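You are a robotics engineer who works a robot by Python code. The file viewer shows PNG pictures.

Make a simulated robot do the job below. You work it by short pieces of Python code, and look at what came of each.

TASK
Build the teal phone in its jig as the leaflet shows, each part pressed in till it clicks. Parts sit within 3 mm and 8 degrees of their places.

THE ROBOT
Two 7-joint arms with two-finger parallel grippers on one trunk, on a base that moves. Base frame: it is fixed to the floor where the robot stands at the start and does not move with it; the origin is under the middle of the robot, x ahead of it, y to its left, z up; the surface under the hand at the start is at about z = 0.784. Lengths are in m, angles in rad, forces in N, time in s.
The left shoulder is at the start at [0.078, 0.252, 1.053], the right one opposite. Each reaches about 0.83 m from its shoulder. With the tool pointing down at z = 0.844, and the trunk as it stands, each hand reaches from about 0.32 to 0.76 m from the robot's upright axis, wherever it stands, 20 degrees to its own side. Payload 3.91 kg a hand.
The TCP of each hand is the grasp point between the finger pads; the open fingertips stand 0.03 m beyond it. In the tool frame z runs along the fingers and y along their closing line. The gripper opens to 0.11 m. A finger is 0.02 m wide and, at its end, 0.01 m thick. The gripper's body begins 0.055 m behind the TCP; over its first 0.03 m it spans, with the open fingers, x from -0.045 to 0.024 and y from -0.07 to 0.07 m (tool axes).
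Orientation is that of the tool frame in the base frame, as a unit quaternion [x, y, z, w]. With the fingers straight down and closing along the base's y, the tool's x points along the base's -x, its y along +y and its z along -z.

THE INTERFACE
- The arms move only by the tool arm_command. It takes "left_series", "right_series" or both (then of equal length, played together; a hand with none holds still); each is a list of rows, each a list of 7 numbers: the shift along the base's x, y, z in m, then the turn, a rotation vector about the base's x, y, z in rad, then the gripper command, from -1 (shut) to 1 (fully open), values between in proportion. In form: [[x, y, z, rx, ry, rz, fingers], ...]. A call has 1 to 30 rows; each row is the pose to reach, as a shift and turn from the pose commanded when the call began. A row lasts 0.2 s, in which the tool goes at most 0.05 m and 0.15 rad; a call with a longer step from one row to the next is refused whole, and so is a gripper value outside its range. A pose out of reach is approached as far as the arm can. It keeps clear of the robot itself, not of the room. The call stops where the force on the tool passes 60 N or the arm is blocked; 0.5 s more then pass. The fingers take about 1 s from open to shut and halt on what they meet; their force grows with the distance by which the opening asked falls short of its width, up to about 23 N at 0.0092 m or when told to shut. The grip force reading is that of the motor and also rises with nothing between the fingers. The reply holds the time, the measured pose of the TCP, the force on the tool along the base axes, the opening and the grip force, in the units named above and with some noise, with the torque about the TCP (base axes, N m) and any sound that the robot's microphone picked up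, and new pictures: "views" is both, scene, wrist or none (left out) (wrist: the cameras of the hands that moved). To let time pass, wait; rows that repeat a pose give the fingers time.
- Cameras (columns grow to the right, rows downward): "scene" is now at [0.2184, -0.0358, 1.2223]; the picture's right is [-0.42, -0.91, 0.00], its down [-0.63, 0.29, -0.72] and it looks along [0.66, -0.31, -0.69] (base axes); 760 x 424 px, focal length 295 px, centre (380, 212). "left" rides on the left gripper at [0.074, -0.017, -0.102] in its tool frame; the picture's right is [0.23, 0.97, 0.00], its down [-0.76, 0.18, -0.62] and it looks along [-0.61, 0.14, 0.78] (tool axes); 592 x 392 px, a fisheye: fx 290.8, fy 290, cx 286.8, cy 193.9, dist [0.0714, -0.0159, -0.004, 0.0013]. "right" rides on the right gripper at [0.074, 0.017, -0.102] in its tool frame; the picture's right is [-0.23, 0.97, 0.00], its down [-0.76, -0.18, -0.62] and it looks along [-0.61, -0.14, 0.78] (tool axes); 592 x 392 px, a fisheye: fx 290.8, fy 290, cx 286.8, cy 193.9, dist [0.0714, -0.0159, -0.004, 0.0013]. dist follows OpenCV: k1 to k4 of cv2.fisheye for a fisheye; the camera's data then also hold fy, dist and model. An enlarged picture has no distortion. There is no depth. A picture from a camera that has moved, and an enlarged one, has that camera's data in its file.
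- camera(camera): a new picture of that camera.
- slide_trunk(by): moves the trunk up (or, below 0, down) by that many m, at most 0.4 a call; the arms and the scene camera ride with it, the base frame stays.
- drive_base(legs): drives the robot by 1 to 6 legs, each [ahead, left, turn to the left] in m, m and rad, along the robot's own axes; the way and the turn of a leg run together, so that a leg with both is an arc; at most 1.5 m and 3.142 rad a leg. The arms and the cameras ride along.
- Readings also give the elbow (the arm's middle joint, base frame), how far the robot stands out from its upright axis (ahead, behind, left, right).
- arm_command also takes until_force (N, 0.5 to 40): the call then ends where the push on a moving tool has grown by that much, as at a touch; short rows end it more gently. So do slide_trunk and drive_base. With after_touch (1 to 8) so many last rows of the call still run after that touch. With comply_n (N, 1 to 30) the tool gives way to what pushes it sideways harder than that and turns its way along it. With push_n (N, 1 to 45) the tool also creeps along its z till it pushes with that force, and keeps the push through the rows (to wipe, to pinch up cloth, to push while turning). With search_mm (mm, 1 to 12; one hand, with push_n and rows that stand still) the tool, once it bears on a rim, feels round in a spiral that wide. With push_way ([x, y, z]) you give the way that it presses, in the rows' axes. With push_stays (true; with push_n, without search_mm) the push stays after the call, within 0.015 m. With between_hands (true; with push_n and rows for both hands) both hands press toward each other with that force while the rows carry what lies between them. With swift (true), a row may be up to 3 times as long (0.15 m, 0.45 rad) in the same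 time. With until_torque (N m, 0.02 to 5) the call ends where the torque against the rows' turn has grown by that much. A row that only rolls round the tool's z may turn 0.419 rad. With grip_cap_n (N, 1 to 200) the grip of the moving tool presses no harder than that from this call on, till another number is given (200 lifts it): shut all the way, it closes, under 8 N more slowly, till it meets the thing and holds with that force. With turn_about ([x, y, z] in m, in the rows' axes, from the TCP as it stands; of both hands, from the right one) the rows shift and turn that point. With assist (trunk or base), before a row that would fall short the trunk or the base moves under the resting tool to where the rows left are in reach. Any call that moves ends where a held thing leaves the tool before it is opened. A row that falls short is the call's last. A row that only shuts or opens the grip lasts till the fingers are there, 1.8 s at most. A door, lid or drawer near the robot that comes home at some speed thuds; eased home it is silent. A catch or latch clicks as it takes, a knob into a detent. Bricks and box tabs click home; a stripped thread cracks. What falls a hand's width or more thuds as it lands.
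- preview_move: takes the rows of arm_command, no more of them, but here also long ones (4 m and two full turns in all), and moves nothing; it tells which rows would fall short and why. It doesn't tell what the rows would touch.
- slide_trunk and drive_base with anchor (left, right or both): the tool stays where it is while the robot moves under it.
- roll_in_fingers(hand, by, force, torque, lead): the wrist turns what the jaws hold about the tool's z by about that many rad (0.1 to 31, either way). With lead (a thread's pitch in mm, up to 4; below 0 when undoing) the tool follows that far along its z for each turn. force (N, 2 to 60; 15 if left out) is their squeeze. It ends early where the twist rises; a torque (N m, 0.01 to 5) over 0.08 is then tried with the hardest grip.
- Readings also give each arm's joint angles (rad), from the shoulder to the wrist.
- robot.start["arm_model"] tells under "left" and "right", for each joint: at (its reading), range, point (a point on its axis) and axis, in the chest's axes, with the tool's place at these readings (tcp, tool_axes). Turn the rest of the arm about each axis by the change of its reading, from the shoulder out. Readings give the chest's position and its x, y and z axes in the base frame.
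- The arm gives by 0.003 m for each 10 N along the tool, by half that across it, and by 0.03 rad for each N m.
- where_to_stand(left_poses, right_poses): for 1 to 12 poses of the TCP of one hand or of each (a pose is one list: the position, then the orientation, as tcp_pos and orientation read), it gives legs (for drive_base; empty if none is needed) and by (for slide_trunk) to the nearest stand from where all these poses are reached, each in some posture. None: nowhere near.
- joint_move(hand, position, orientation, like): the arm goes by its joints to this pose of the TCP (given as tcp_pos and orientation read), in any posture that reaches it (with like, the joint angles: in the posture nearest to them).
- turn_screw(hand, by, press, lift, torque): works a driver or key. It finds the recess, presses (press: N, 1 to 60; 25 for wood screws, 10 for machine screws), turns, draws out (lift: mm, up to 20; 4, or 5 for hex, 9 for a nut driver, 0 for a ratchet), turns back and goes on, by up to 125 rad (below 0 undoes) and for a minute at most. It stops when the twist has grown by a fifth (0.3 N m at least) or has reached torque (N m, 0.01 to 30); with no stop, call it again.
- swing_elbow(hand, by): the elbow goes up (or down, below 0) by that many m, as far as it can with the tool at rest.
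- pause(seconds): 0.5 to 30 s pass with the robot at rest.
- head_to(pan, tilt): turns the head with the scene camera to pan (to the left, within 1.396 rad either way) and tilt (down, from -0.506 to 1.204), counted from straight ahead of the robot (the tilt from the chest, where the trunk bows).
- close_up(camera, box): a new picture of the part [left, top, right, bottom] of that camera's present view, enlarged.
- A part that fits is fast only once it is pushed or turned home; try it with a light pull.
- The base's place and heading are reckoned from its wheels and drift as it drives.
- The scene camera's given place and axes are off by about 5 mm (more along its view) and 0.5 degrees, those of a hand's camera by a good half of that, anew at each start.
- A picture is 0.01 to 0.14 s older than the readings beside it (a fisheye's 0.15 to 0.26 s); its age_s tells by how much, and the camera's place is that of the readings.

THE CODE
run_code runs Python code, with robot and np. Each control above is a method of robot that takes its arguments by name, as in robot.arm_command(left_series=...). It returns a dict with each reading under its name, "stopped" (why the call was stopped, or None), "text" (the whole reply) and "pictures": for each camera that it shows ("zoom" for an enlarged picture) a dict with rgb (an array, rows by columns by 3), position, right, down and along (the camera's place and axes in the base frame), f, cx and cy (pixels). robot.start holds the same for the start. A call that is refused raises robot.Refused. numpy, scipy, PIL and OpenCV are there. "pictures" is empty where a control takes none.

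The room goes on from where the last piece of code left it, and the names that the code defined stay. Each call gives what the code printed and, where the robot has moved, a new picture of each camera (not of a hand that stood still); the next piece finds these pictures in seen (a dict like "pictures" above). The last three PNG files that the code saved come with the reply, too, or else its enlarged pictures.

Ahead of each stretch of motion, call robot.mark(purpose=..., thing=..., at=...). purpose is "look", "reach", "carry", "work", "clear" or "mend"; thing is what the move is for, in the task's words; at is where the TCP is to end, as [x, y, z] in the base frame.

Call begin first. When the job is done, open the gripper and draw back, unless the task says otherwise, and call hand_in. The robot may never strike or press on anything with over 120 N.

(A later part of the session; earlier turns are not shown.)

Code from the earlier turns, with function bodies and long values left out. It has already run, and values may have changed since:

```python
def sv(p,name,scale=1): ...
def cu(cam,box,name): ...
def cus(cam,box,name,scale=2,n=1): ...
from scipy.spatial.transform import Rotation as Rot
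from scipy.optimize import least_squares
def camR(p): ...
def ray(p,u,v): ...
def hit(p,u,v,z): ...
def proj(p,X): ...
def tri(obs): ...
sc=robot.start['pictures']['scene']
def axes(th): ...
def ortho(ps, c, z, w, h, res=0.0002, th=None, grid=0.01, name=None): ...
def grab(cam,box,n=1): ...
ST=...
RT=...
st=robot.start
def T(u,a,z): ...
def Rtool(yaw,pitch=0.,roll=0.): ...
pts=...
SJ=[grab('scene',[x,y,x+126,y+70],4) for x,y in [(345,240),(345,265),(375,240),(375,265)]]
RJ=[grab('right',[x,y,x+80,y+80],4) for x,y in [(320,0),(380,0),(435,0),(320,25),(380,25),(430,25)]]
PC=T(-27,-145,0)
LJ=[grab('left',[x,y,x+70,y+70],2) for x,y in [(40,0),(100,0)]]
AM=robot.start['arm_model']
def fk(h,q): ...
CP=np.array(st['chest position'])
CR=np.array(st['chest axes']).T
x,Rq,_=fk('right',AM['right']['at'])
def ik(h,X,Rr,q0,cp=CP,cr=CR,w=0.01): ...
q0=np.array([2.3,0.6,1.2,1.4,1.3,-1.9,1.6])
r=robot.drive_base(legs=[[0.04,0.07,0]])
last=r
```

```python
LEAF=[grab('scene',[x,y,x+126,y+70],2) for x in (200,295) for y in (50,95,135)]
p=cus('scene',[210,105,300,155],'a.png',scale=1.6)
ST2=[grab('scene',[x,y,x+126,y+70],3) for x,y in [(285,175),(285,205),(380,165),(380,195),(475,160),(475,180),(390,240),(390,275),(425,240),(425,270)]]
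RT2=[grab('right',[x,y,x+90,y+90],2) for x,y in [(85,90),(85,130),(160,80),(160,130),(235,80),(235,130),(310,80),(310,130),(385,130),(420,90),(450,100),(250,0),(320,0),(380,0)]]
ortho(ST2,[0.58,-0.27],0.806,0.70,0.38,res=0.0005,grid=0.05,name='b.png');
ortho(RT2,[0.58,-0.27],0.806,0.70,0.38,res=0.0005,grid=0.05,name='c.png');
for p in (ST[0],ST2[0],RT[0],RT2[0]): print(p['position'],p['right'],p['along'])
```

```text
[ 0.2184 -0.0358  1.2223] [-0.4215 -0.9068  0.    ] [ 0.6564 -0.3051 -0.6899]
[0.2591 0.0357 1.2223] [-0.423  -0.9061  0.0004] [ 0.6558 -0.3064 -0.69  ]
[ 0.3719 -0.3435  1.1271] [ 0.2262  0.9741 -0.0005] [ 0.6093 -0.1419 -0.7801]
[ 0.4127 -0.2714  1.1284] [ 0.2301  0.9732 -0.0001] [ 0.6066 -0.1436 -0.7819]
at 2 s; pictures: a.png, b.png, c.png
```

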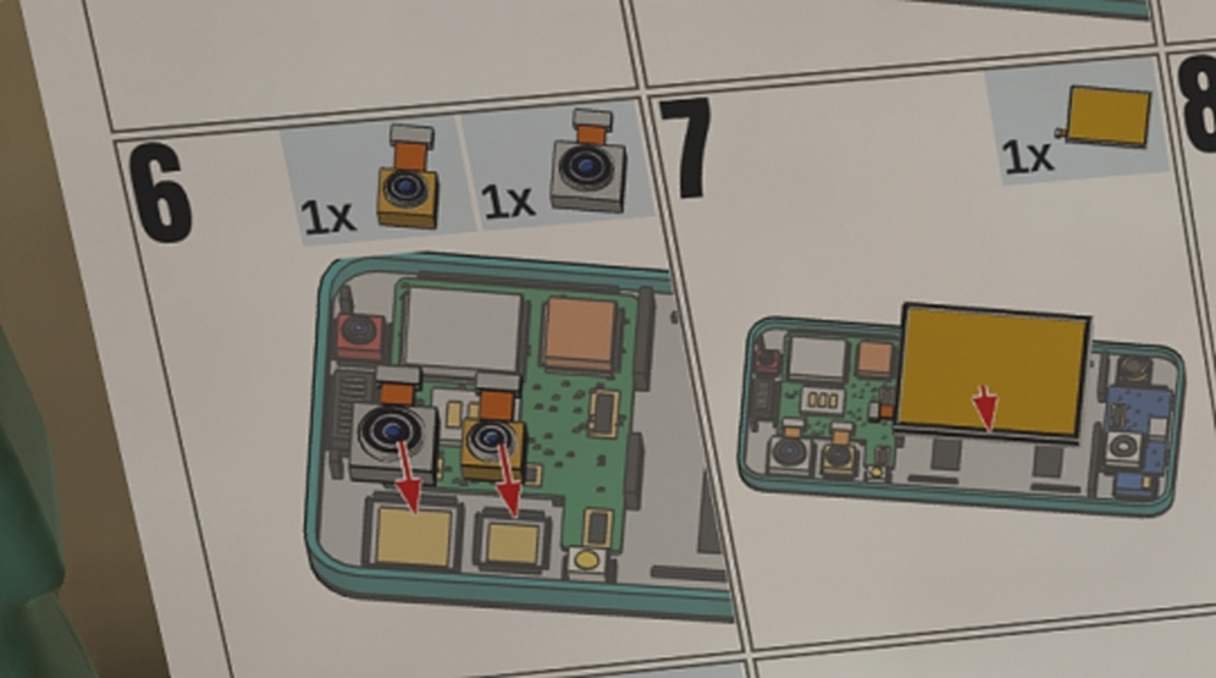

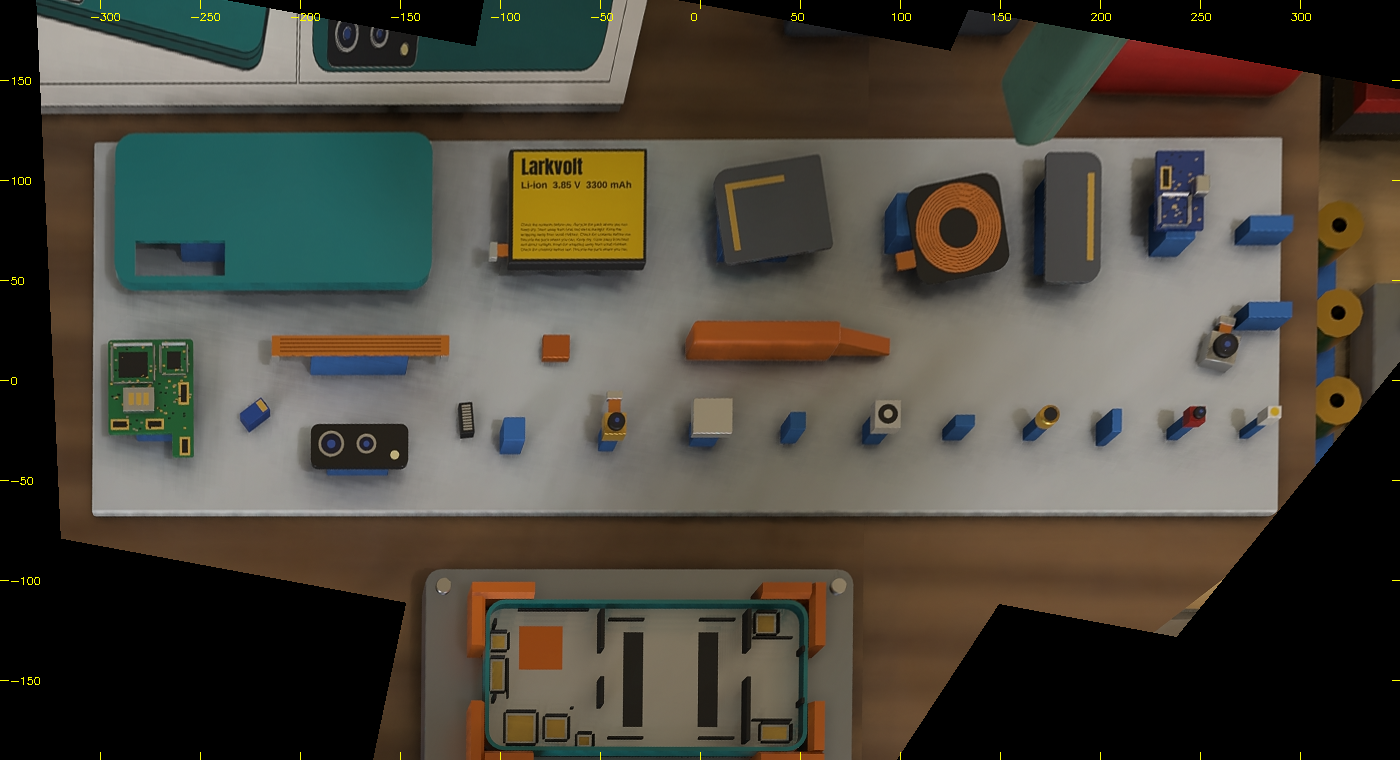

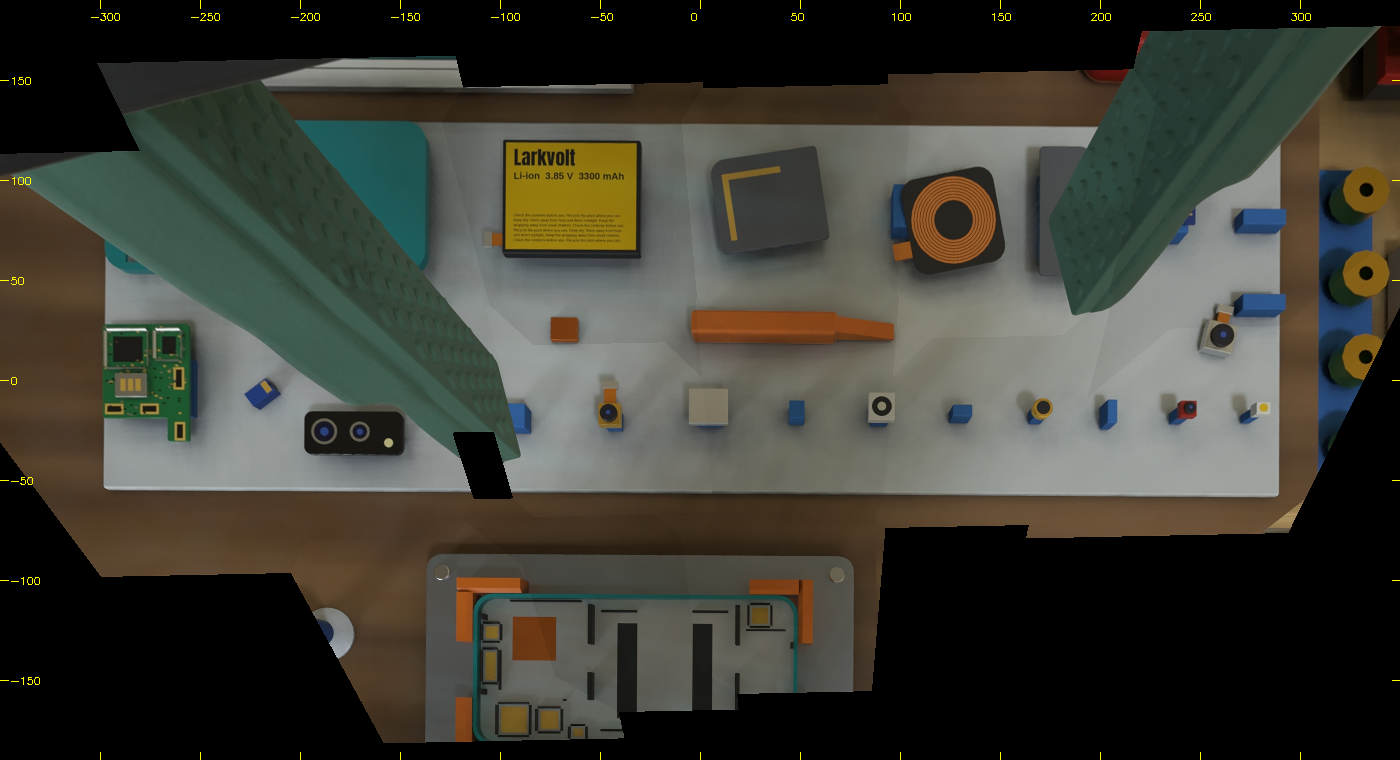

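```python
open('geo.py','w').write('''
import numpy as np, cv2
from PIL import Image
from scipy.spatial.transform import Rotation as Rot
from scipy.optimize import least_squares
from scipy.ndimage import gaussian_filter1d
TH=np.radians(-14.5)
EA=np.array([np.cos(TH),np.sin(TH),0]);EB=np.array([-np.sin(TH),np.cos(TH),0]);C0=np.array([0.58,-0.27,0])
WB=np.array([-EB,EA,[0,0,1.]])   # base vec -> W vec
def toW(X): return (np.asarray(X,float)-C0)@WB.T*1000
def toB(P): return np.asarray(P,float)@WB/1000+C0
def rv(v): return Rot.from_rotvec(v).as_matrix()
def lg(M): return Rot.from_matrix(M).as_rotvec()
class View:
    def __init__(s,tiles,cam,rd=None):
        s.t=list(tiles);s.cam=cam;p=tiles[0]
        U,_,Vt=np.linalg.svd(np.array([p['right'],p['down'],p['along']],float).T)
        s.R0=WB@U@Vt;s.o0=toW(p['position']);s.R=s.R0.copy();s.o=s.o0.copy();s.rd=rd;s.obs={}
    def dirs(s,P):
        c=(np.asarray(P,float)-s.o)@s.R;return c/c[...,2:3]
    def hit(s,d,z):
        w=d@s.R.T;return s.o+w*((z-s.o[2])/w[...,2:3])
    def sample(s,P):
        d=s.dirs(P);sh=d.shape[:-1]
        out=np.zeros(sh+(3,),np.float32);best=np.full(sh,0.)
        for p in s.t:
            x=(d[...,0]*p['f']+p['cx']-PXO).astype(np.float32);y=(d[...,1]*p['f']+p['cy']-PXO).astype(np.float32);hh,ww=p['rgb'].shape[:2]
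            m=np.minimum(np.minimum(x,ww-1-x),np.minimum(y,hh-1-y))-1
            m=np.where(m>0,np.minimum(m,8)*p['f']+m*5,-1)
            k=m>best
            if not k.any(): continue
            im=cv2.remap(np.asarray(p['rgb'],np.float32),x,y,cv2.INTER_CUBIC);out[k]=im[k];best[k]=m[k]
        return out,best>0
PXO=0.5
def outline(sh,n=10):
    p=sh['p']
    if sh['k']=='c':
        t=np.arange(4*n)*2*np.pi/(4*n);N=np.c_[np.cos(t),np.sin(t)];L=N*p[3]/2;side=np.zeros(4*n,int)
        if 'arc' in sh:
            k=((np.degrees(t)-sh['arc'][0])%360)<=(sh['arc'][1]-sh['arc'][0]);N=N[k];L=L[k];side=side[k]
    else:
        tr=sh.get('tr',0.5);L=[];N=[];side=[]
        for i,(nx,ny) in enumerate([(1,0),(0,1),(-1,0),(0,-1)]):
            if 'RTLB'[i] not in sh.get('s','RTLB'): continue
            h=(p[4] if nx else p[3])/2-tr
            lo,hi=sh.get('rng',{}).get('RTLB'[i],(-h,h))
            for t in np.linspace(lo,hi,n):
                L.append((nx*p[3]/2,t) if nx else (t,ny*p[4]/2));N.append((nx,ny));side.append(i)
        L=np.array(L);N=np.array(N,float);side=np.array(side)
        a=np.radians(p[5]);M=np.array([[np.cos(a),np.sin(a)],[-np.sin(a),np.cos(a)]]);L=L@M;N=N@M
    return np.c_[L+p[:2],np.full(len(L),p[2])],np.c_[N,np.zeros(len(N))],side
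def edges(v,sh,rng=0.6,n=10,thr=12,occ=None):
    P,N,side=outline(sh,n);st=0.04;t=np.arange(-rng-0.4,rng+0.4001,st)
    Q=P[:,None]+N[:,None]*t[None,:,None];c,ok=v.sample(Q)
    px=np.linalg.norm(P.mean(0)-v.o)/1600
    g=gaussian_filter1d(c,max(px*0.7/st,1.5),axis=1,order=1,mode='nearest')
    if 'g' in sh: m=-(g@(np.array(sh['g'],float)/np.linalg.norm(sh['g'])))
    else: m=np.linalg.norm(g,axis=2)
    m=m*px*3/st
    m2=np.where(np.abs(t)<=rng,m,-1e9);i=m2.argmax(1);r=np.arange(len(P))
    a,b,cc=m[r,i-1],m[r,i],m[r,i+1];den=a-2*b+cc
    good=ok.all(1)&(b>thr)&(b>=a)&(b>=cc)&(den<0)
    if occ is not None: good&=~occ(v,P)
    tt=t[i]+st*0.5*(a-cc)/np.where(den<0,den,-1)
    return v.dirs(P+N*tt[:,None])[good],side[good]
def resid(R,o,k,p,d,side):
    w=d@R.T;q=(o+w*((p[2]-o[2])/w[:,2:3]))[:,:2]-p[:2]
    if k=='c': return np.hypot(q[:,0],q[:,1])-p[3]/2
    a=np.radians(p[5])+side*np.pi/2
    return q[:,0]*np.cos(a)+q[:,1]*np.sin(a)-np.where(side%2==0,p[3],p[4])/2
def top(v,c,w,h,res=0.1,grid=5,shapes=(),gain=1.0):
    W,H=int(round(w/res)),int(round(h/res))
    uu,vv=np.meshgrid((np.arange(W)-W/2)*res+c[0],-(np.arange(H)-H/2)*res+c[1])
    im,_=v.sample(np.dstack([uu,vv,np.full_like(uu,c[2])]));o=np.clip(im*gain,0,255).astype(np.uint8).copy()
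    for g in np.arange(np.ceil((c[0]-w/2)/grid),np.floor((c[0]+w/2)/grid)+1)*grid:
        x=int(round(W/2+(g-c[0])/res));cv2.line(o,(x,0),(x,7),(255,255,0));cv2.line(o,(x,H-7),(x,H),(255,255,0));cv2.putText(o,'%g'%g,(x-12,18),0,0.35,(255,255,0))
    for g in np.arange(np.ceil((c[1]-h/2)/grid),np.floor((c[1]+h/2)/grid)+1)*grid:
        y=int(round(H/2-(g-c[1])/res));cv2.line(o,(0,y),(7,y),(255,255,0));cv2.line(o,(W-7,y),(W,y),(255,255,0));cv2.putText(o,'%g'%g,(9,y+4),0,0.35,(255,255,0))
    for sh in shapes:
        P=outline(dict(sh,tr=0),8)[0] if isinstance(sh,dict) else np.atleast_2d(sh)
        Q=v.hit(v.dirs(P),c[2])
        for q in Q: cv2.circle(o,(int(round((W/2+(q[0]-c[0])/res)*8)),int(round((H/2-(q[1]-c[1])/res)*8))),10,(255,0,255),-1,cv2.LINE_AA,3)
    return o
def sheet(ims,name,cols=None):
    cols=cols or len(ims);h=max(i.shape[0] for i in ims);w=max(i.shape[1] for i in ims);rows=-(-len(ims)//cols)
    o=np.zeros((rows*(h+4),cols*(w+4),3),np.uint8)
    for j,i in enumerate(ims): o[j//cols*(h+4):j//cols*(h+4)+i.shape[0],j%cols*(w+4):j%cols*(w+4)+i.shape[1]]=np.clip(i,0,255)
    Image.fromarray(o).save(name)
''')
exec(open('geo.py').read())
print([(p['f'],p['cx'],p['cy']) for p in ST[:2]], (380-308)*760/126+380, (212-210)*760/126+212)
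V={'S1':View(ST+SJ,'scene'),'R1':View(RT+RJ,'right',st),'S2':View(ST2,'scene'),'R2':View(RT2,'right',last)}
lab={'S1':(798,dict(b1=(518,134),b2=(653,133),b3=(652,244),b4=(518,245),dot=(399,443),spk=(900,401),coil=(972,212),fl=(1292,398),mo=(1065,401),c1=(526,618),c2=(570,661),sim=(139,387),stp=(1106,245),sl=(450,577),sr=(851,577))),
'R1':(798,dict(b1=(503,130),b2=(637,131),b3=(637,241),b4=(503,240),dot=(385,439),spk=(888.5,400),coil=(963,208),fl=(1279,400),mo=(1054,401),c1=(512,616),c2=(557,660),sim=(121,379),stp=(1096,243),sl=(441,571),sr=(845,573))),
'S2':(806,dict(b1=(513,151),b2=(645,151),b3=(644,259),b4=(513,260),dot=(394.5,455),spk=(888,413.5),coil=(958,227),fl=(1274,412),mo=(1050,414),c1=(519,626),c2=(562,669),sim=(138,399),stp=(1090,260),sl=(443,586),sr=(839,586))),
'R2':(806,dict(b1=(505,142),b2=(636,143),b3=(636,251),b4=(505,250),dot=(388.5,442.5),spk=(881.5,406),coil=(953,219),fl=(1263.5,407.5),mo=(1043.5,407.5),c1=(513,617),c2=(556,660),sim=(130,384),sl=(441,572),sr=(837,575)))}
names=list(lab['S1'][1]);ob=[]
for k,(z,d) in lab.items():
    for n,(x,y) in d.items(): ob.append((k,names.index(n),V[k].dirs([(x-700)/2,(380-y)/2,z])))
X0=np.array([[(lab['R1'][1][n][0]-700)/2,(380-lab['R1'][1][n][1])/2,800] for n in names])
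def poses(x):
    o={}
    for k,v in V.items():
        d=x[:6] if v.cam=='scene' else x[6:12]+(x[12:18] if k=='R1' else x[18:24])
        o[k]=(v.R0@rv(d[3:]/1000),v.o0+v.R0@d[:3])
    return o
sig=np.r_[[4,4,6,7,7,7],[2.5]*3,[4]*3,[.7]*3,[2]*3,[.7]*3,[2]*3]
def f(x):
    P=poses(x);X=x[24:].reshape(-1,3);r=[x[:24]/sig]
    for k,i,d in ob:
        c=(X[i]-P[k][1])@P[k][0];r.append((c/np.linalg.norm(c)-d/np.linalg.norm(d))*np.linalg.norm(c)/0.25)
    return np.concatenate(r)
s=least_squares(f,np.r_[np.zeros(24),X0.ravel()]);print(s.x[:24].round(1),np.std(s.fun[24:]))
for k,(R_,o_) in poses(s.x).items(): V[k].R=R_;V[k].o=o_
for n,x in zip(names,s.x[24:].reshape(-1,3)): print(n,x.round(1))
zf=s.x[24:].reshape(-1,3)[names.index('c1')][2]
sheet([top(V['R1'],(-27,-145,zf),220,125,0.15,10)],'a.png')
```

```text
[(1776.7, 814.3, 224.1), (1776.7, 814.3, 43.1)] 814.2857142857142 224.06349206349205
[-3.2 -4.  -5.2 -5.2 -6.1  6.6 -1.2 -1.6  1.  -3.5 -1.   1.5  1.   0.3 -0.   0.1  0.1  1.3 -1.1 -0.5  0.1 -1.  -0.4 -0.9] 0.35212757402811096
b1 [-97.8 126.1 798.1]
b2 [-30.4 124.5 799. ]
b3 [-30.6  69.8 798.4]
b4 [-97.7  70.8 797.9]
dot [-158.1  -27.3  796.3]
spk [ 94.5  -9.2 797.3]
coil [132.1  88.9 794.5]
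fl [289.  -10.6 798.4]
mo [177.3  -9.8 797. ]
c1 [ -93.9 -116.7  797.1]
c2 [ -71.7 -138.7  797. ]
sim [-291.     3.1  795.9]
stp [198.9  70.5 795.2]
sl [-132.4  -93.1  793.4]
sr [ 72.  -94.8 793.7]
at 2 s; pictures: a.png
```

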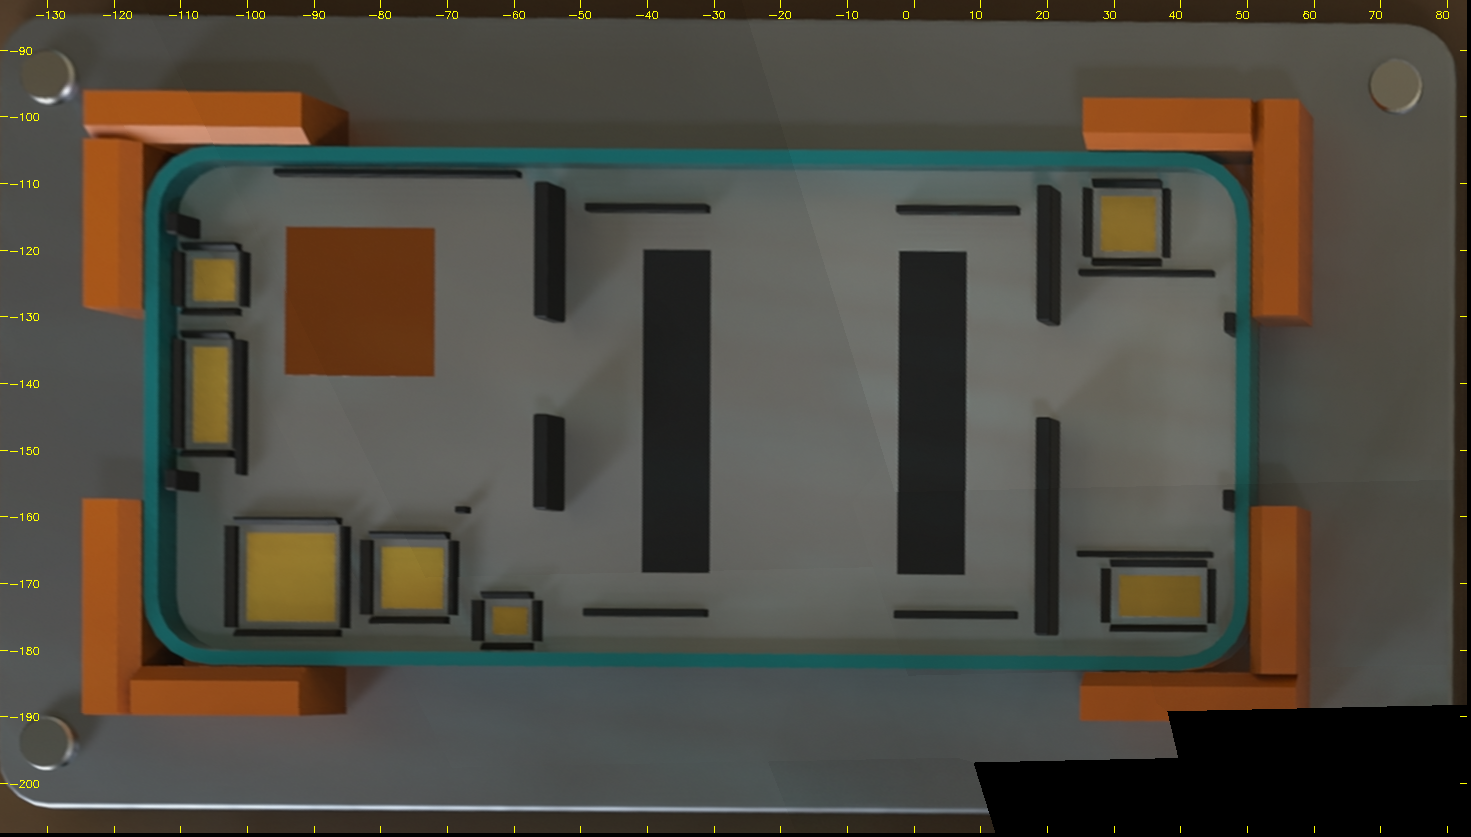

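```python
ims=[]
for c in [(289,-10.6,798.4),(251,-10,797.5),(177.3,-9.8,797),(94.5,-9.2,797.3),(8,-9,797),(-42,-10,797)]:
    for k in ['S1','S2','R1','R2']: ims.append(top(V[k],c,30,30,0.1,5))
sheet(ims[:12],'a.png',4);sheet(ims[12:],'b.png',4)
ims=[]
for c in [(272,30,790),(-68,30,789),(-115,-7,789),(-223,-3,790)]:
    for k in ['S1','S2','R1','R2']: ims.append(top(V[k],c,30,30,0.1,5))
sheet(ims,'c.png',4)
```

```text
at 2 s; pictures: a.png, b.png, c.png
```

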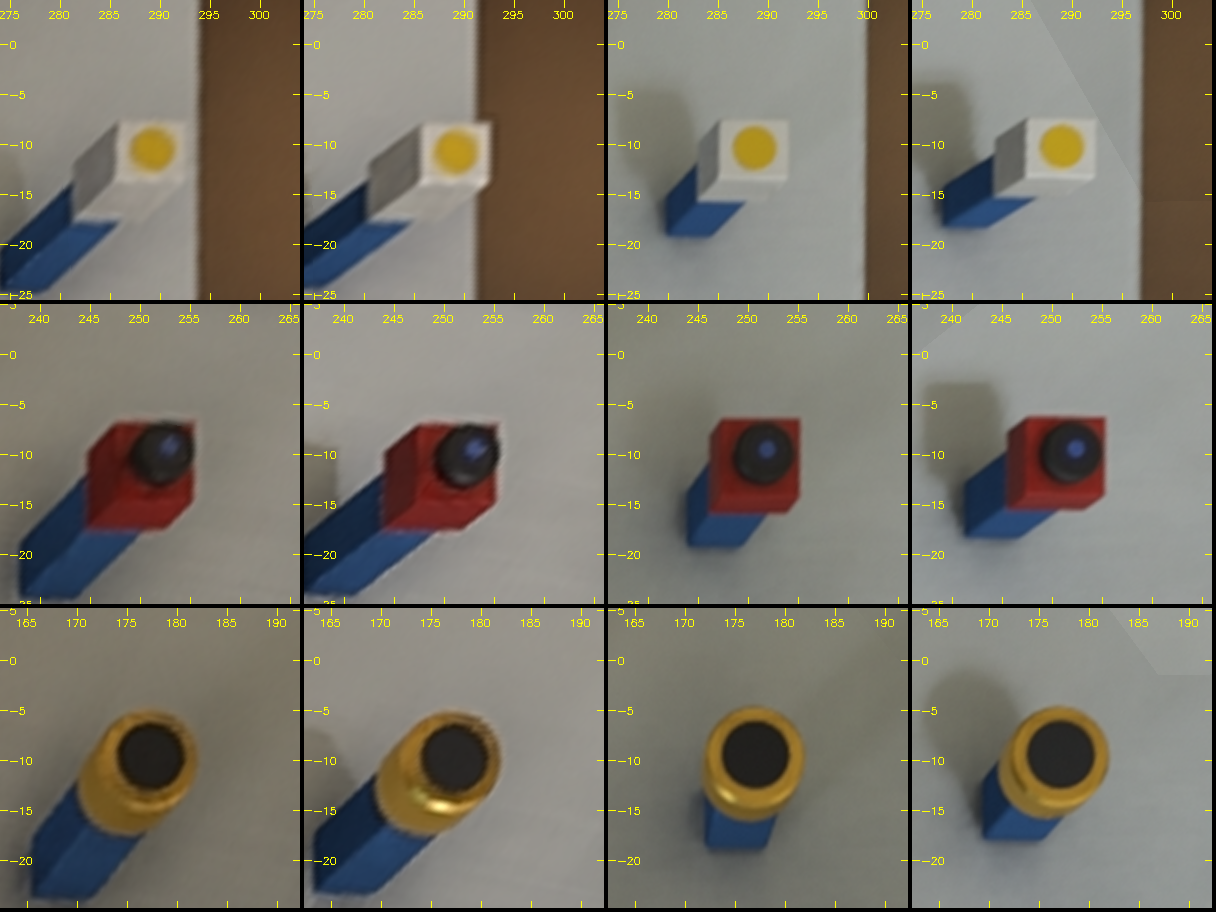

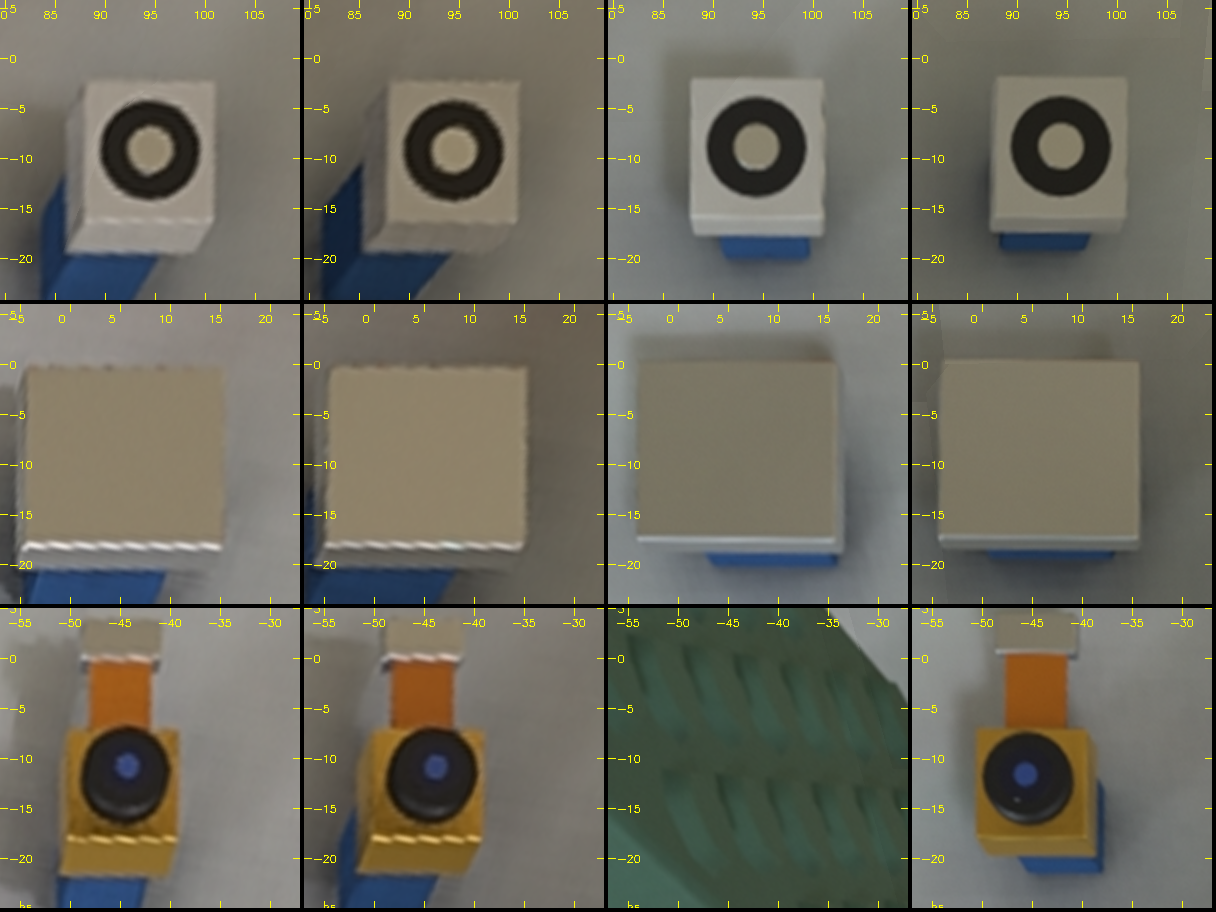

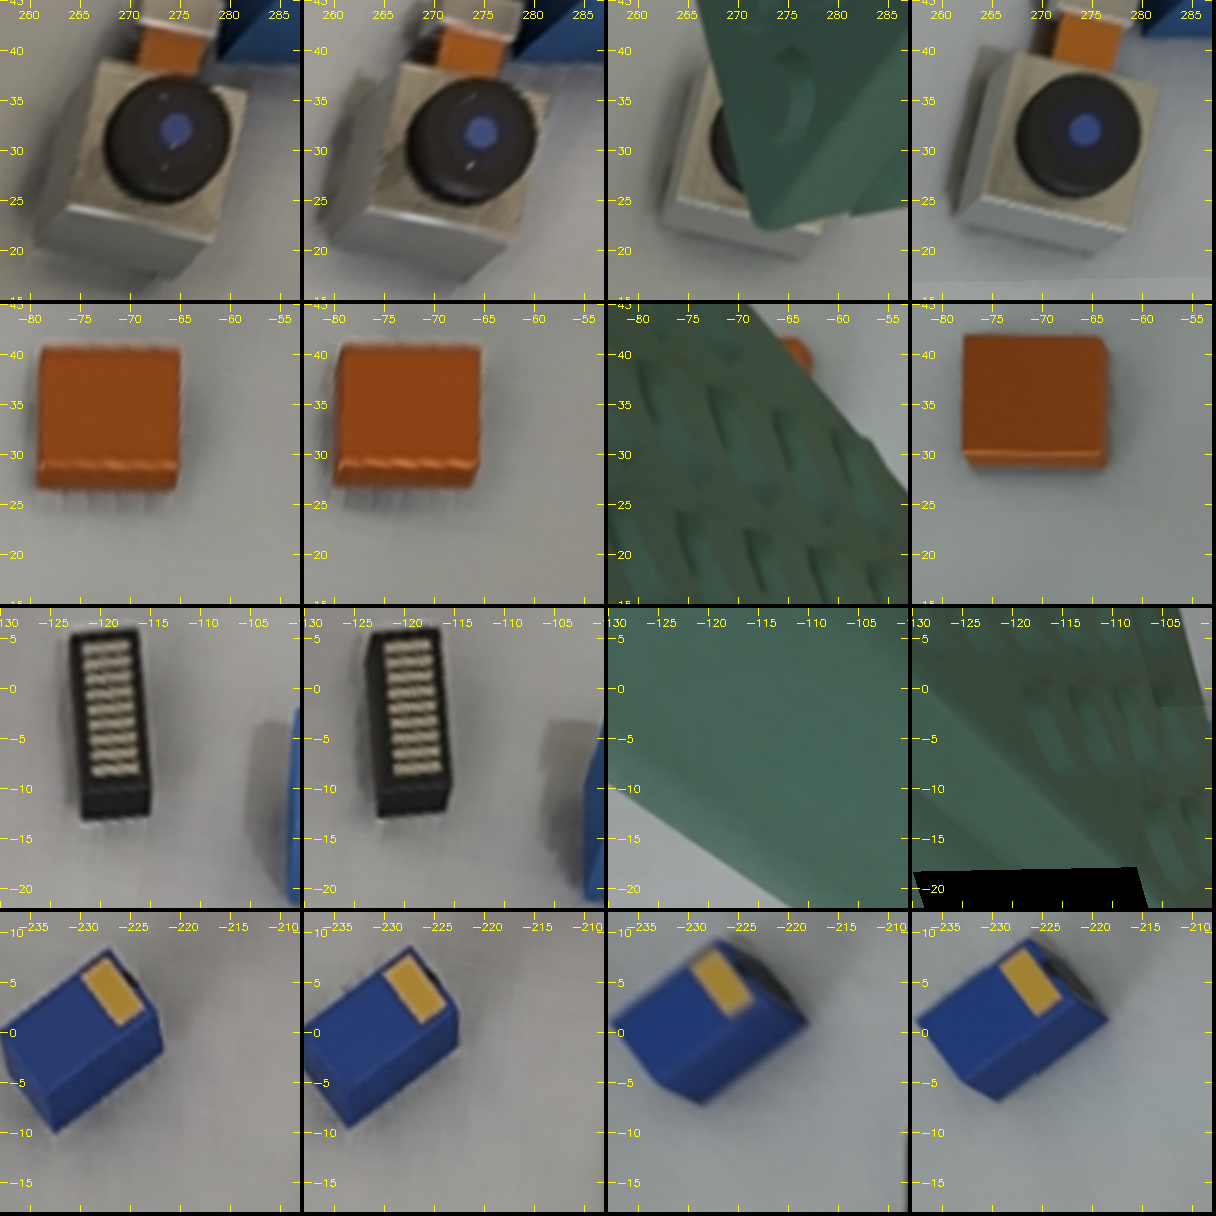

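```python
open('ba.py','w').write('''
def rect(u,a,z,w,h,th=0,**k): return dict(k='r',p=np.array([u,a,z,w,h,th],float),**k)
def circ(u,a,z,d,**k): return dict(k='c',p=np.array([u,a,z,d,0,0],float),**k)
def rdpose(rd): return WB@Rot.from_quat(rd['right_orientation']).as_matrix(),toW(rd['right_tcp_pos'])
def setprior(v):
    d=CAL[v.cam];v.R=v.R0@rv(d[3:]/1000);v.o=v.o0+v.R0@d[:3]
def toolpose(v): 
    Rt=v.R@CAL['Rm'].T;return Rt,v.o-Rt@CAL['om']
def observe(v,names,rng=0.6,n=10,minn=6,occ=None):
    for nme in names:
        sh=SH[nme]
        if ((sh['p'][:3]-v.o)@v.R)[2]<20: continue
        d,side=edges(v,sh,rng,sh.get('n',n),occ=occ or occl)
        if len(d)>=minn: v.obs[nme]=(d,side)
        else: v.obs.pop(nme,None)
def occl(v,P):
    if getattr(v,'tool',None) is None: return np.zeros(len(P),bool)
    Rt,t,gap=v.tool
    if v.cam=='right': Rt,t=toolpose(v)
    o=(v.o-t)@Rt;D=(P-t)@Rt-o;out=np.zeros(len(P),bool);g=gap/2-0.2;m=0.9
    for lo,hi in [((-10-m,g,-60),(10+m,g+11,30+m)),((-10-m,-g-11,-60),(10+m,-g,30+m)),((-10-m,g,-60),(10+m,g+17,12)),((-10-m,-g-17,-60),(10+m,-g,12)),((-47,-72,-130),(26,72,-53))]+([((40,-10,-140),(100,45,-85))] if v.cam=='scene' else []):
        a=(np.array(lo)-o)/D;b=(np.array(hi)-o)/D
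        tn=np.minimum(a,b).max(1);tf=np.maximum(a,b).min(1);out|=(tn<tf)&(tn<1)&(tf>0)
    return out
def solve(views,free=(),freeview=True,cal=False,it=8,extra=(),verbose=False):
    # variables: ('v',i) view pose; ('s',name); ('c',key)
    idx={};N=0
    for i,v in enumerate(views):
        if freeview is True or (freeview and any(v is w for w in freeview)): idx['v',i]=N;N+=6
    for n in free: idx['s',n]=N;N+=6
    if cal:
        for k in ('scene','right','m'): idx['c',k]=N;N+=6
    init={n:SH[n]['p'].copy() for n in free}
    def VP(i,d): v=views[i];return v.R@rv(d[3:]/1000),v.o+v.R@d[:3]
    for k in range(it):
        H=np.eye(N)*1e-6;g=np.zeros(N);stat={}
        def add(fn,keys,c=None):
            z=[np.zeros(6) for _ in keys];r=fn(*z);J=[];cols=[]
            for j,key in enumerate(keys):
                if key not in idx: continue
                for m in range(6):
                    z[j][m]=1e-3;J.append((fn(*z)-r)/1e-3);z[j][m]=0;cols.append(idx[key]+m)
            if cols:
                J=np.array(J).T;w=np.ones(len(r)) if c is None else 1/(1+(r/c)**2)**(1 if k<it/2 else 2)
                H[np.ix_(cols,cols)]+=J.T@(J*w[:,None]);g[cols]+=J.T@(w*r)
            return r
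        for i,v in enumerate(views):
            for n,(d,side) in v.obs.items():
                if n not in SH: continue
                if ('v',i) not in idx and ('s',n) not in idx: continue
                sh=SH[n];sg=0.06+np.linalg.norm(sh['p'][:3]-v.o)/3000;sg*=sh.get('sg',1)
                r=add(lambda a,b:resid(*VP(i,a),sh['k'],sh['p']+b,d,side)/sg,[('v',i),('s',n)],max(1.0,6*0.5**k))
                stat[i,n]=(len(r),np.median(np.abs(r))*sg)
            if ('v',i) not in idx: continue
            sg=np.array([.1]*3+[.2]*3)*(1 if cal else 3) if v.cam=='scene' else np.array([.7]*3+[2.]*3)
            def pr(a,b):
                R_,o_=VP(i,a);return (np.r_[(o_-v.o0)@v.R0,lg(v.R0.T@R_)*1000]-CAL[v.cam]-b)/sg
            add(pr,[('v',i),('c',v.cam)])
            if v.cam=='right' and v.rd is not None:
                Rr,tr=rdpose(v.rd)
                def pt(a,b):
                    R_,o_=VP(i,a);Rt=R_@(CAL['Rm']@rv(b[3:]/1000)).T;t=o_-Rt@(CAL['om']+b[:3])
                    return np.r_[(t-tr)/0.5,lg(Rr.T@Rt)*1000/3]
                add(pt,[('v',i),('c','m')])
        for n in free:
            sh=SH[n];sg=np.array(sh.get('ps',[5,5,5,2,2,10]),float);p0=sh.get('p0',init[n])
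            add(lambda a:(sh['p']+a-p0)/sg,[('s',n)])
            if 'zof' in sh: add(lambda a,b:np.array([(sh['p'][2]+a[2]-SH[sh['zof']]['p'][2]-b[2])/0.03]),[('s',n),('s',sh['zof'])])
        if cal:
            add(lambda a:(CAL['scene']+a)/np.array([4,4,7,8,8,8]),[('c','scene')])
            add(lambda a:(CAL['right']+a)/np.array([2.5,2.5,3.5,5,5,5]),[('c','right')])
            add(lambda a,b:np.r_[(CAL['om']+a[:3]-OM0-RM0@(CAL['right']+b)[:3])/0.5,(lg(RM0.T@CAL['Rm']@rv(a[3:]/1000))*1000-(CAL['right']+b)[3:])/2.],[('c','m'),('c','right')])
        for e in extra: e(add,VP,views)
        dx=-np.linalg.solve(H,g)
        for key,j in idx.items():
            d=dx[j:j+6]
            if key[0]=='v': views[key[1]].R,views[key[1]].o=VP(key[1],d)
            elif key[0]=='s': SH[key[1]]['p']=SH[key[1]]['p']+d
            elif key[1]=='m': CAL['Rm']=CAL['Rm']@rv(d[3:]/1000);CAL['om']=CAL['om']+d[:3]
            else: CAL[key[1]]=CAL[key[1]]+d
    sd=np.sqrt(np.diag(np.linalg.inv(H)))
    for n in free:
        SH[n]['sd']=sd[idx['s',n]:idx['s',n]+6]
        if verbose: print(n,SH[n]['p'].round(2),'sd',SH[n]['sd'][:3].round(2),[(i,s[0],round(float(s[1]),2)) for (i,m),s in stat.items() if m==n])
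    return stat
''')
exec(open('ba.py').read())
U_,_,Vt_=np.linalg.svd(np.array([[-0.2272,-0.7612,-0.6074],[0.9738,-0.1776,-0.1417],[0,-0.6237,0.7816]]));RM0=U_@Vt_;OM0=np.array([73.8,17,-101.7])
CAL=dict(scene=s.x[:6].copy(),right=s.x[6:12].copy());CAL['Rm']=RM0@rv(CAL['right'][3:]/1000);CAL['om']=OM0+RM0@CAL['right'][:3]
GOLD=(1,0.5,-1.5);DARK=(-1,-1,-1);BRIGHT=(1,1,1);ORG=(1,-0.2,-1);BLUE=(-0.3,0,1)
z=797.1;t_=-0.3
SH=dict(cu=rect(-83,-127.7,z,22.3,22.3,t_,g=ORG),t1=rect(-35.65,-144.2,z,10.1,48.4,t_,g=DARK),t2=rect(2.75,-144.4,z,10.1,48.4,t_,g=DARK),
 Pself=rect(-105,-124.5,z,6.2,6.3,t_,g=GOLD),Pear=rect(-105.6,-141.7,z,5.1,14.4,t_,g=GOLD),Pmain=rect(-93.4,-169.1,z,13.3,13.3,t_,g=GOLD),Pgold=rect(-75.2,-169.1,z,9.2,9.2,t_,g=GOLD),
 Pflash=rect(-60.6,-175.6,z,5.2,4.2,t_,g=GOLD),Pmot=rect(32.1,-116,z,8.3,8.3,t_,g=GOLD),Pjack=rect(36.9,-171.9,z,12.3,6.2,t_,g=GOLD),
 fl=circ(289,-10.6,798.4,4.4,g=GOLD),mo=circ(177.3,-9.8,797,6.8,g=DARK),spk=circ(94.5,-9.2,797.3,10.1,g=DARK),
 bat=rect(-64.1,97.8,798.3,67.2,55.1,-0.6,g=(1,1,-0.3)),coil=circ(132.1,88.9,794.5,20,g=DARK),dot=circ(-158.1,-27.3,796.3,4.7,g=BRIGHT),
 selfd=circ(251.6,-10.2,798.6,1.8,g=BLUE),goldd=circ(-44.5,-12.3,798.6,2.4,g=BLUE),maind=circ(273.4,30.7,791.2,3.2,g=BLUE),
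 stp=rect(199.2,93,795.2,3.1,45,-0.6,g=GOLD),jk=rect(-226.6,4.6,789.4,3,6.6,37,g=GOLD))
for n in ['Pself','Pear','Pgold','Pflash','Pmot','Pjack']: SH[n]['zof']='Pmain'
SH['t2']['zof']='t1'
for k in ('R1','R2'): V[k].tool=rdpose(V[k].rd)+(112,)
V['S1'].tool=V['R1'].tool;V['S2'].tool=V['R2'].tool
import time;t0=time.time()
for rng in (1.0,0.5):
    for v in V.values(): observe(v,list(SH),rng)
    solve(list(V.values()),list(SH),cal=True,verbose=rng<1)
print(CAL,time.time()-t0)
```

```text
cu [ -83.48 -128.45  796.78   22.36   22.36   -0.44] sd [1.   1.02 1.01] [(0, 40, 0.02), (1, 40, 0.04), (2, 40, 0.02), (3, 40, 0.03)]
t1 [ -35.85 -144.98  796.77   10.16   48.72   -0.36] sd [0.98 1.01 1.01] [(0, 40, 0.02), (1, 40, 0.03), (2, 40, 0.02), (3, 30, 0.02)]
t2 [   2.7  -145.22  796.78   10.17   48.75   -0.38] sd [0.98 1.01 1.01] [(0, 40, 0.02), (1, 40, 0.03), (2, 40, 0.02), (3, 28, 0.02)]
Pself [-105.31 -125.27  796.79    6.17    6.22   -0.56] sd [1.   1.03 1.01] [(0, 40, 0.03), (1, 40, 0.02), (2, 40, 0.02), (3, 40, 0.02)]
Pear [-105.91 -142.51  796.8     5.16   14.32   -0.4 ] sd [1.01 1.03 1.01] [(0, 40, 0.02), (1, 40, 0.02), (2, 40, 0.02), (3, 40, 0.02)]
Pmain [ -93.89 -170.02  796.79   13.25   13.28   -0.47] sd [1.01 1.03 1.01] [(0, 40, 0.03), (1, 40, 0.01), (2, 40, 0.02), (3, 40, 0.01)]
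Pgold [ -75.62 -170.13  796.79    9.22    9.21   -0.54] sd [1.   1.03 1.01] [(0, 40, 0.02), (1, 40, 0.02), (2, 40, 0.02), (3, 40, 0.02)]
Pflash [ -60.95 -176.62  796.78    5.13    4.18   -0.81] sd [1.   1.03 1.01] [(0, 40, 0.02), (1, 40, 0.03), (2, 39, 0.03), (3, 40, 0.02)]
Pmot [  32.32 -116.68  796.79    8.2     8.24   -0.56] sd [0.97 1.   1.01] [(0, 40, 0.02), (1, 40, 0.01), (2, 40, 0.04), (3, 40, 0.03)]
Pjack [  37.03 -172.84  796.8    12.28    6.2    -0.51] sd [0.98 1.02 1.01] [(0, 40, 0.02), (1, 40, 0.01), (2, 40, 0.03)]
fl [290.79  -9.98 797.48   4.24   0.     0.  ] sd [1.13 1.1  1.03] [(0, 40, 0.03), (1, 40, 0.01), (2, 40, 0.03), (3, 40, 0.02)]
mo [178.12  -9.33 796.25   6.85   0.     0.  ] sd [1.03 1.04 1.02] [(0, 40, 0.04), (1, 40, 0.01), (2, 39, 0.04), (3, 40, 0.03)]
spk [ 94.88  -8.79 796.4   10.02   0.     0.  ] sd [0.99 1.01 1.01] [(0, 40, 0.03), (1, 40, 0.03), (2, 40, 0.02), (3, 40, 0.03)]
bat [-64.76  98.74 797.08  67.11  54.94  -0.35] sd [1.03 1.06 1.03] [(0, 40, 0.04), (1, 18, 0.03), (2, 40, 0.04), (3, 40, 0.02)]
coil [132.5   89.08 793.83  20.31   0.     0.  ] sd [1.04 1.06 1.03] [(0, 40, 0.15), (1, 40, 0.12), (2, 39, 0.2), (3, 40, 0.13)]
dot [-159.01  -27.5   795.69    4.72    0.      0.  ] sd [1.03 1.05 1.02] [(0, 40, 0.04), (1, 40, 0.06), (2, 40, 0.05), (3, 40, 0.04)]
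selfd [253.18  -9.77 797.77   1.65   0.     0.  ] sd [1.09 1.08 1.02] [(0, 40, 0.05), (1, 40, 0.02), (2, 40, 0.05), (3, 40, 0.02)]
goldd [-45.18 -13.   798.78   2.3    0.     0.  ] sd [0.99 1.01 1.01] [(0, 40, 0.04), (2, 40, 0.03), (3, 40, 0.02)]
maind [275.4   32.09 789.68   3.09   0.     0.  ] sd [1.13 1.11 1.04] [(0, 40, 0.05), (2, 40, 0.03), (3, 40, 0.02)]
stp [200.16  94.06 793.93   3.23  44.92  -0.42] sd [1.09 1.09 1.03] [(0, 40, 0.03), (1, 40, 0.02), (2, 40, 0.03)]
jk [-228.12    5.01  788.11    3.18    6.19   37.03] sd [1.08 1.09 1.02] [(0, 40, 0.02), (1, 40, 0.05), (2, 40, 0.02), (3, 40, 0.03)]
{'scene': array([-4.0321, -4.4665, -7.2677, -6.7217, -5.8143,  5.4663]), 'right': array([-1.0916, -0.3666, -0.0852, -1.027 , -1.7188,  0.225 ]), 'Rm': array([[-0.2284, -0.7593, -0.6093],
       [ 0.9736, -0.1775, -0.1437],
       [ 0.0009, -0.626 ,  0.7798]]), 'om': array([  74.2719,   16.1294, -101.4012])} 0.734593391418457
at 2 s; pictures: none, as the robot has not moved
```

```python
src=open('ba.py').read().replace("            def pr(a,b):","            if getattr(v,'loose',0): sg=np.array([1.5]*3+[4.]*3)\n            def pr(a,b):").replace("if v.cam=='right' and v.rd is not None:","if v.cam=='right' and v.rd is not None and not getattr(v,'loose',0):")
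open('ba.py','w').write(src);exec(src)
V['S1'].loose=V['R1'].loose=1
open('mv.py','w').write('''
TIP=30.
def RW(yaw,pitch=0.,roll=0.): return WB@Rtool(yaw,pitch,roll).as_matrix()
def pose(P,yaw,pitch=0.,xoff=0.,roll=0.,yoff=0.):
    R=RW(yaw,pitch,roll);return R,np.asarray(P,float)-R@np.array([xoff,yoff,TIP])
def up(ps,dz,du=0,da=0): return ps[0],ps[1]+np.array([du,da,dz])
def gcmd(w): return float(np.clip(w/55.-1,-1,1))
def torows(seq):
    R0,t0=CMD['R'],CMD['t']
    return [[float(x) for x in np.r_[(t-t0)@WB/1000,lg(R@R0.T)@WB,gcmd(w)]] for R,t,w in seq]
def path(wps,w=None,v=38.,wr=0.125,nmin=2,blend=0.0,wspan=(0,1),ease=True):
    P=[(CMD['R'],CMD['t'])]+list(wps);w0=CMD['w'];w=w0 if w is None else w
    X=np.array([np.r_[t,lg(R@P[0][0].T)] for R,t in P])
    L=np.array([max(np.linalg.norm(b[:3]-a[:3])/v,np.linalg.norm(b[3:]-a[3:])/wr,1e-6) for a,b in zip(X,X[1:])]);S=np.r_[0,np.cumsum(L)]
    n=int(max(nmin,np.ceil(S[-1]+(min(3.0,1.5*S[-1]**0.5+0.5) if ease else 0))))
    k=np.arange(n)+0.5;sp=np.minimum(1,np.minimum(k,n-k)/3.) if ease else np.ones(n)
    f=np.cumsum(sp)/sp.sum();seq=[]
    for i,s in enumerate(f*S[-1]):
        b=min(blend,s,S[-1]-s);ss=s+np.linspace(-b,b,9)
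        x=np.array([np.interp(ss,S,X[:,j]).mean() for j in range(6)])
        seq.append((rv(x[3:])@P[0][0],x[:3],w if (i+1)/n>wspan[0] else w0))
    return seq
def run(seq,quiet=False,**k):
    global last
    assert len(seq)<=30,len(seq)
    r=robot.arm_command(right_series=torows(seq),**k);last=r
    Rr,tr=rdpose(r)
    CMD['w']=seq[-1][2]
    if r['stopped'] or 'push_n' in k or np.linalg.norm(tr-seq[-1][1])>15: CMD['R'],CMD['t']=(seq[-1][0] if np.linalg.norm(lg(Rr.T@seq[-1][0]))<0.03 else Rr),tr
    else: CMD['R'],CMD['t']=seq[-1][0],seq[-1][1].copy()
    if not quiet: rep(r)
    return r
STD=('clock','left_','right_tcp','right_or','right_con','right_tor','right_gr','right_joint','right_elbow','trunk tr','robot x','stands','chest','head pan')
def rep(r):
    Rr,tr=rdpose(r)
    print('t',r['clock'],'tcp',tr.round(1),'err',(tr-CMD['t']).round(1),'mrad',(lg(Rr@CMD['R'].T)*1000).round(0),'F',(WB@np.array(r['right_contact_force'])).round(1),'T',(WB@np.array(r['right_torque'])).round(2),'w',round(r['right_grip_width']*1000,1),'gf',r['right_grasp_force'],'stop',r['stopped'],[l for l in r['text'].split(chr(10)) if not l.startswith(STD)])
def prev(seq): return robot.preview_move(right_series=torows(seq))['text']
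def look(cam,pts,size=None,n=2):
    full=robot.camera(camera=cam)['pictures'][cam];v=View([full],cam);setprior(v)
    q=dict(full,position=toB(v.o),right=v.R[:,0]@WB,down=v.R[:,1]@WB,along=v.R[:,2]@WB);H_,W_=full['rgb'].shape[:2];tiles=[]
    for P in pts:
        x,y=proj(q,toB(P[:3]));s=P[3] if len(P)>3 else (size or (98 if cam!='scene' else 126));w_,h_=(s,s) if cam!='scene' else (s,s*424/760)
        if not(-20<x<W_+20 and -20<y<H_+20): continue
        x0=np.clip(x-w_/2,0,W_-w_);y0=np.clip(y-h_/2,0,H_-h_)
        try: tiles.append(grab(cam,[x0,y0,x0+w_,y0+h_],n))
        except robot.Refused as e: print('tile refused',e)
    for p in tiles: p['rgb']=p['rgb'].astype(np.float16)
    v=View(tiles,cam,last);setprior(v);v.tool=(CMD['R'].copy(),CMD['t'].copy(),last['right_grip_width']*1000+GAP);v.cmd=(CMD['R'].copy(),CMD['t'].copy());return v
GAP=2.
def tipc(x=0,y=0,z=30): return CMD['t']+CMD['R']@np.array([x,y,z])
''')
exec(open('mv.py').read())
Rr,tr=rdpose(last);CMD=dict(R=WB@(Rot.from_euler('z',-0.0016)*Rot.from_matrix(np.diag([-1.,1,-1]))).as_matrix(),t=tr,w=110.)
ps=pose([290.0,-10,797.5+16],-0.4,-10,6.8)
seq=path([ps],w=20);print(len(seq),prev(seq))
robot.mark(purpose='reach',thing='flash (white part of step 2)',at=list(toB(ps[1])))
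r=run(seq);print(r['right_joint angles'],r['right_elbow'],r['chest position'])
V['R3']=look('right',[tipc(),SH['fl']['p'][:3],SH['selfd']['p'][:3],SH['mo']['p'][:3],SH['spk']['p'][:3],SH['maind']['p'][:3],SH['stp']['p'][:3]])
V['S3']=look('scene',[tipc(),SH['stp']['p'][:3],SH['spk']['p'][:3],SH['bat']['p'][:3],SH['t1']['p'][:3],SH['dot']['p'][:3]],n=3)
sheet([V['R3'].t[0]['rgb'],V['R3'].t[1]['rgb']],'a.png');sv(V['S3'].t[0],'b.png',2)
```

```text
12 every row is in reach
t 4.4 tcp [290.5  -9.3 842.8] err [ 0.5 -0.8 -1.4] mrad [ 4. -3.  0.] F [ 0.   0.  -0.1] T [-0.    0.01 -0.04] w 19.8 gf 0.1 stop None ["right joints allow a turn about the tool's z of: [2.793, -3.142]"]
[0.154, 1.677, 0.25, 1.548, 1.623, -1.23, 0.276] [0.1601, -0.5098, 1.0804] [0.1026, 0.0707, 1.0634]
at 4 s; pictures: scene, right, a.png, b.png
```

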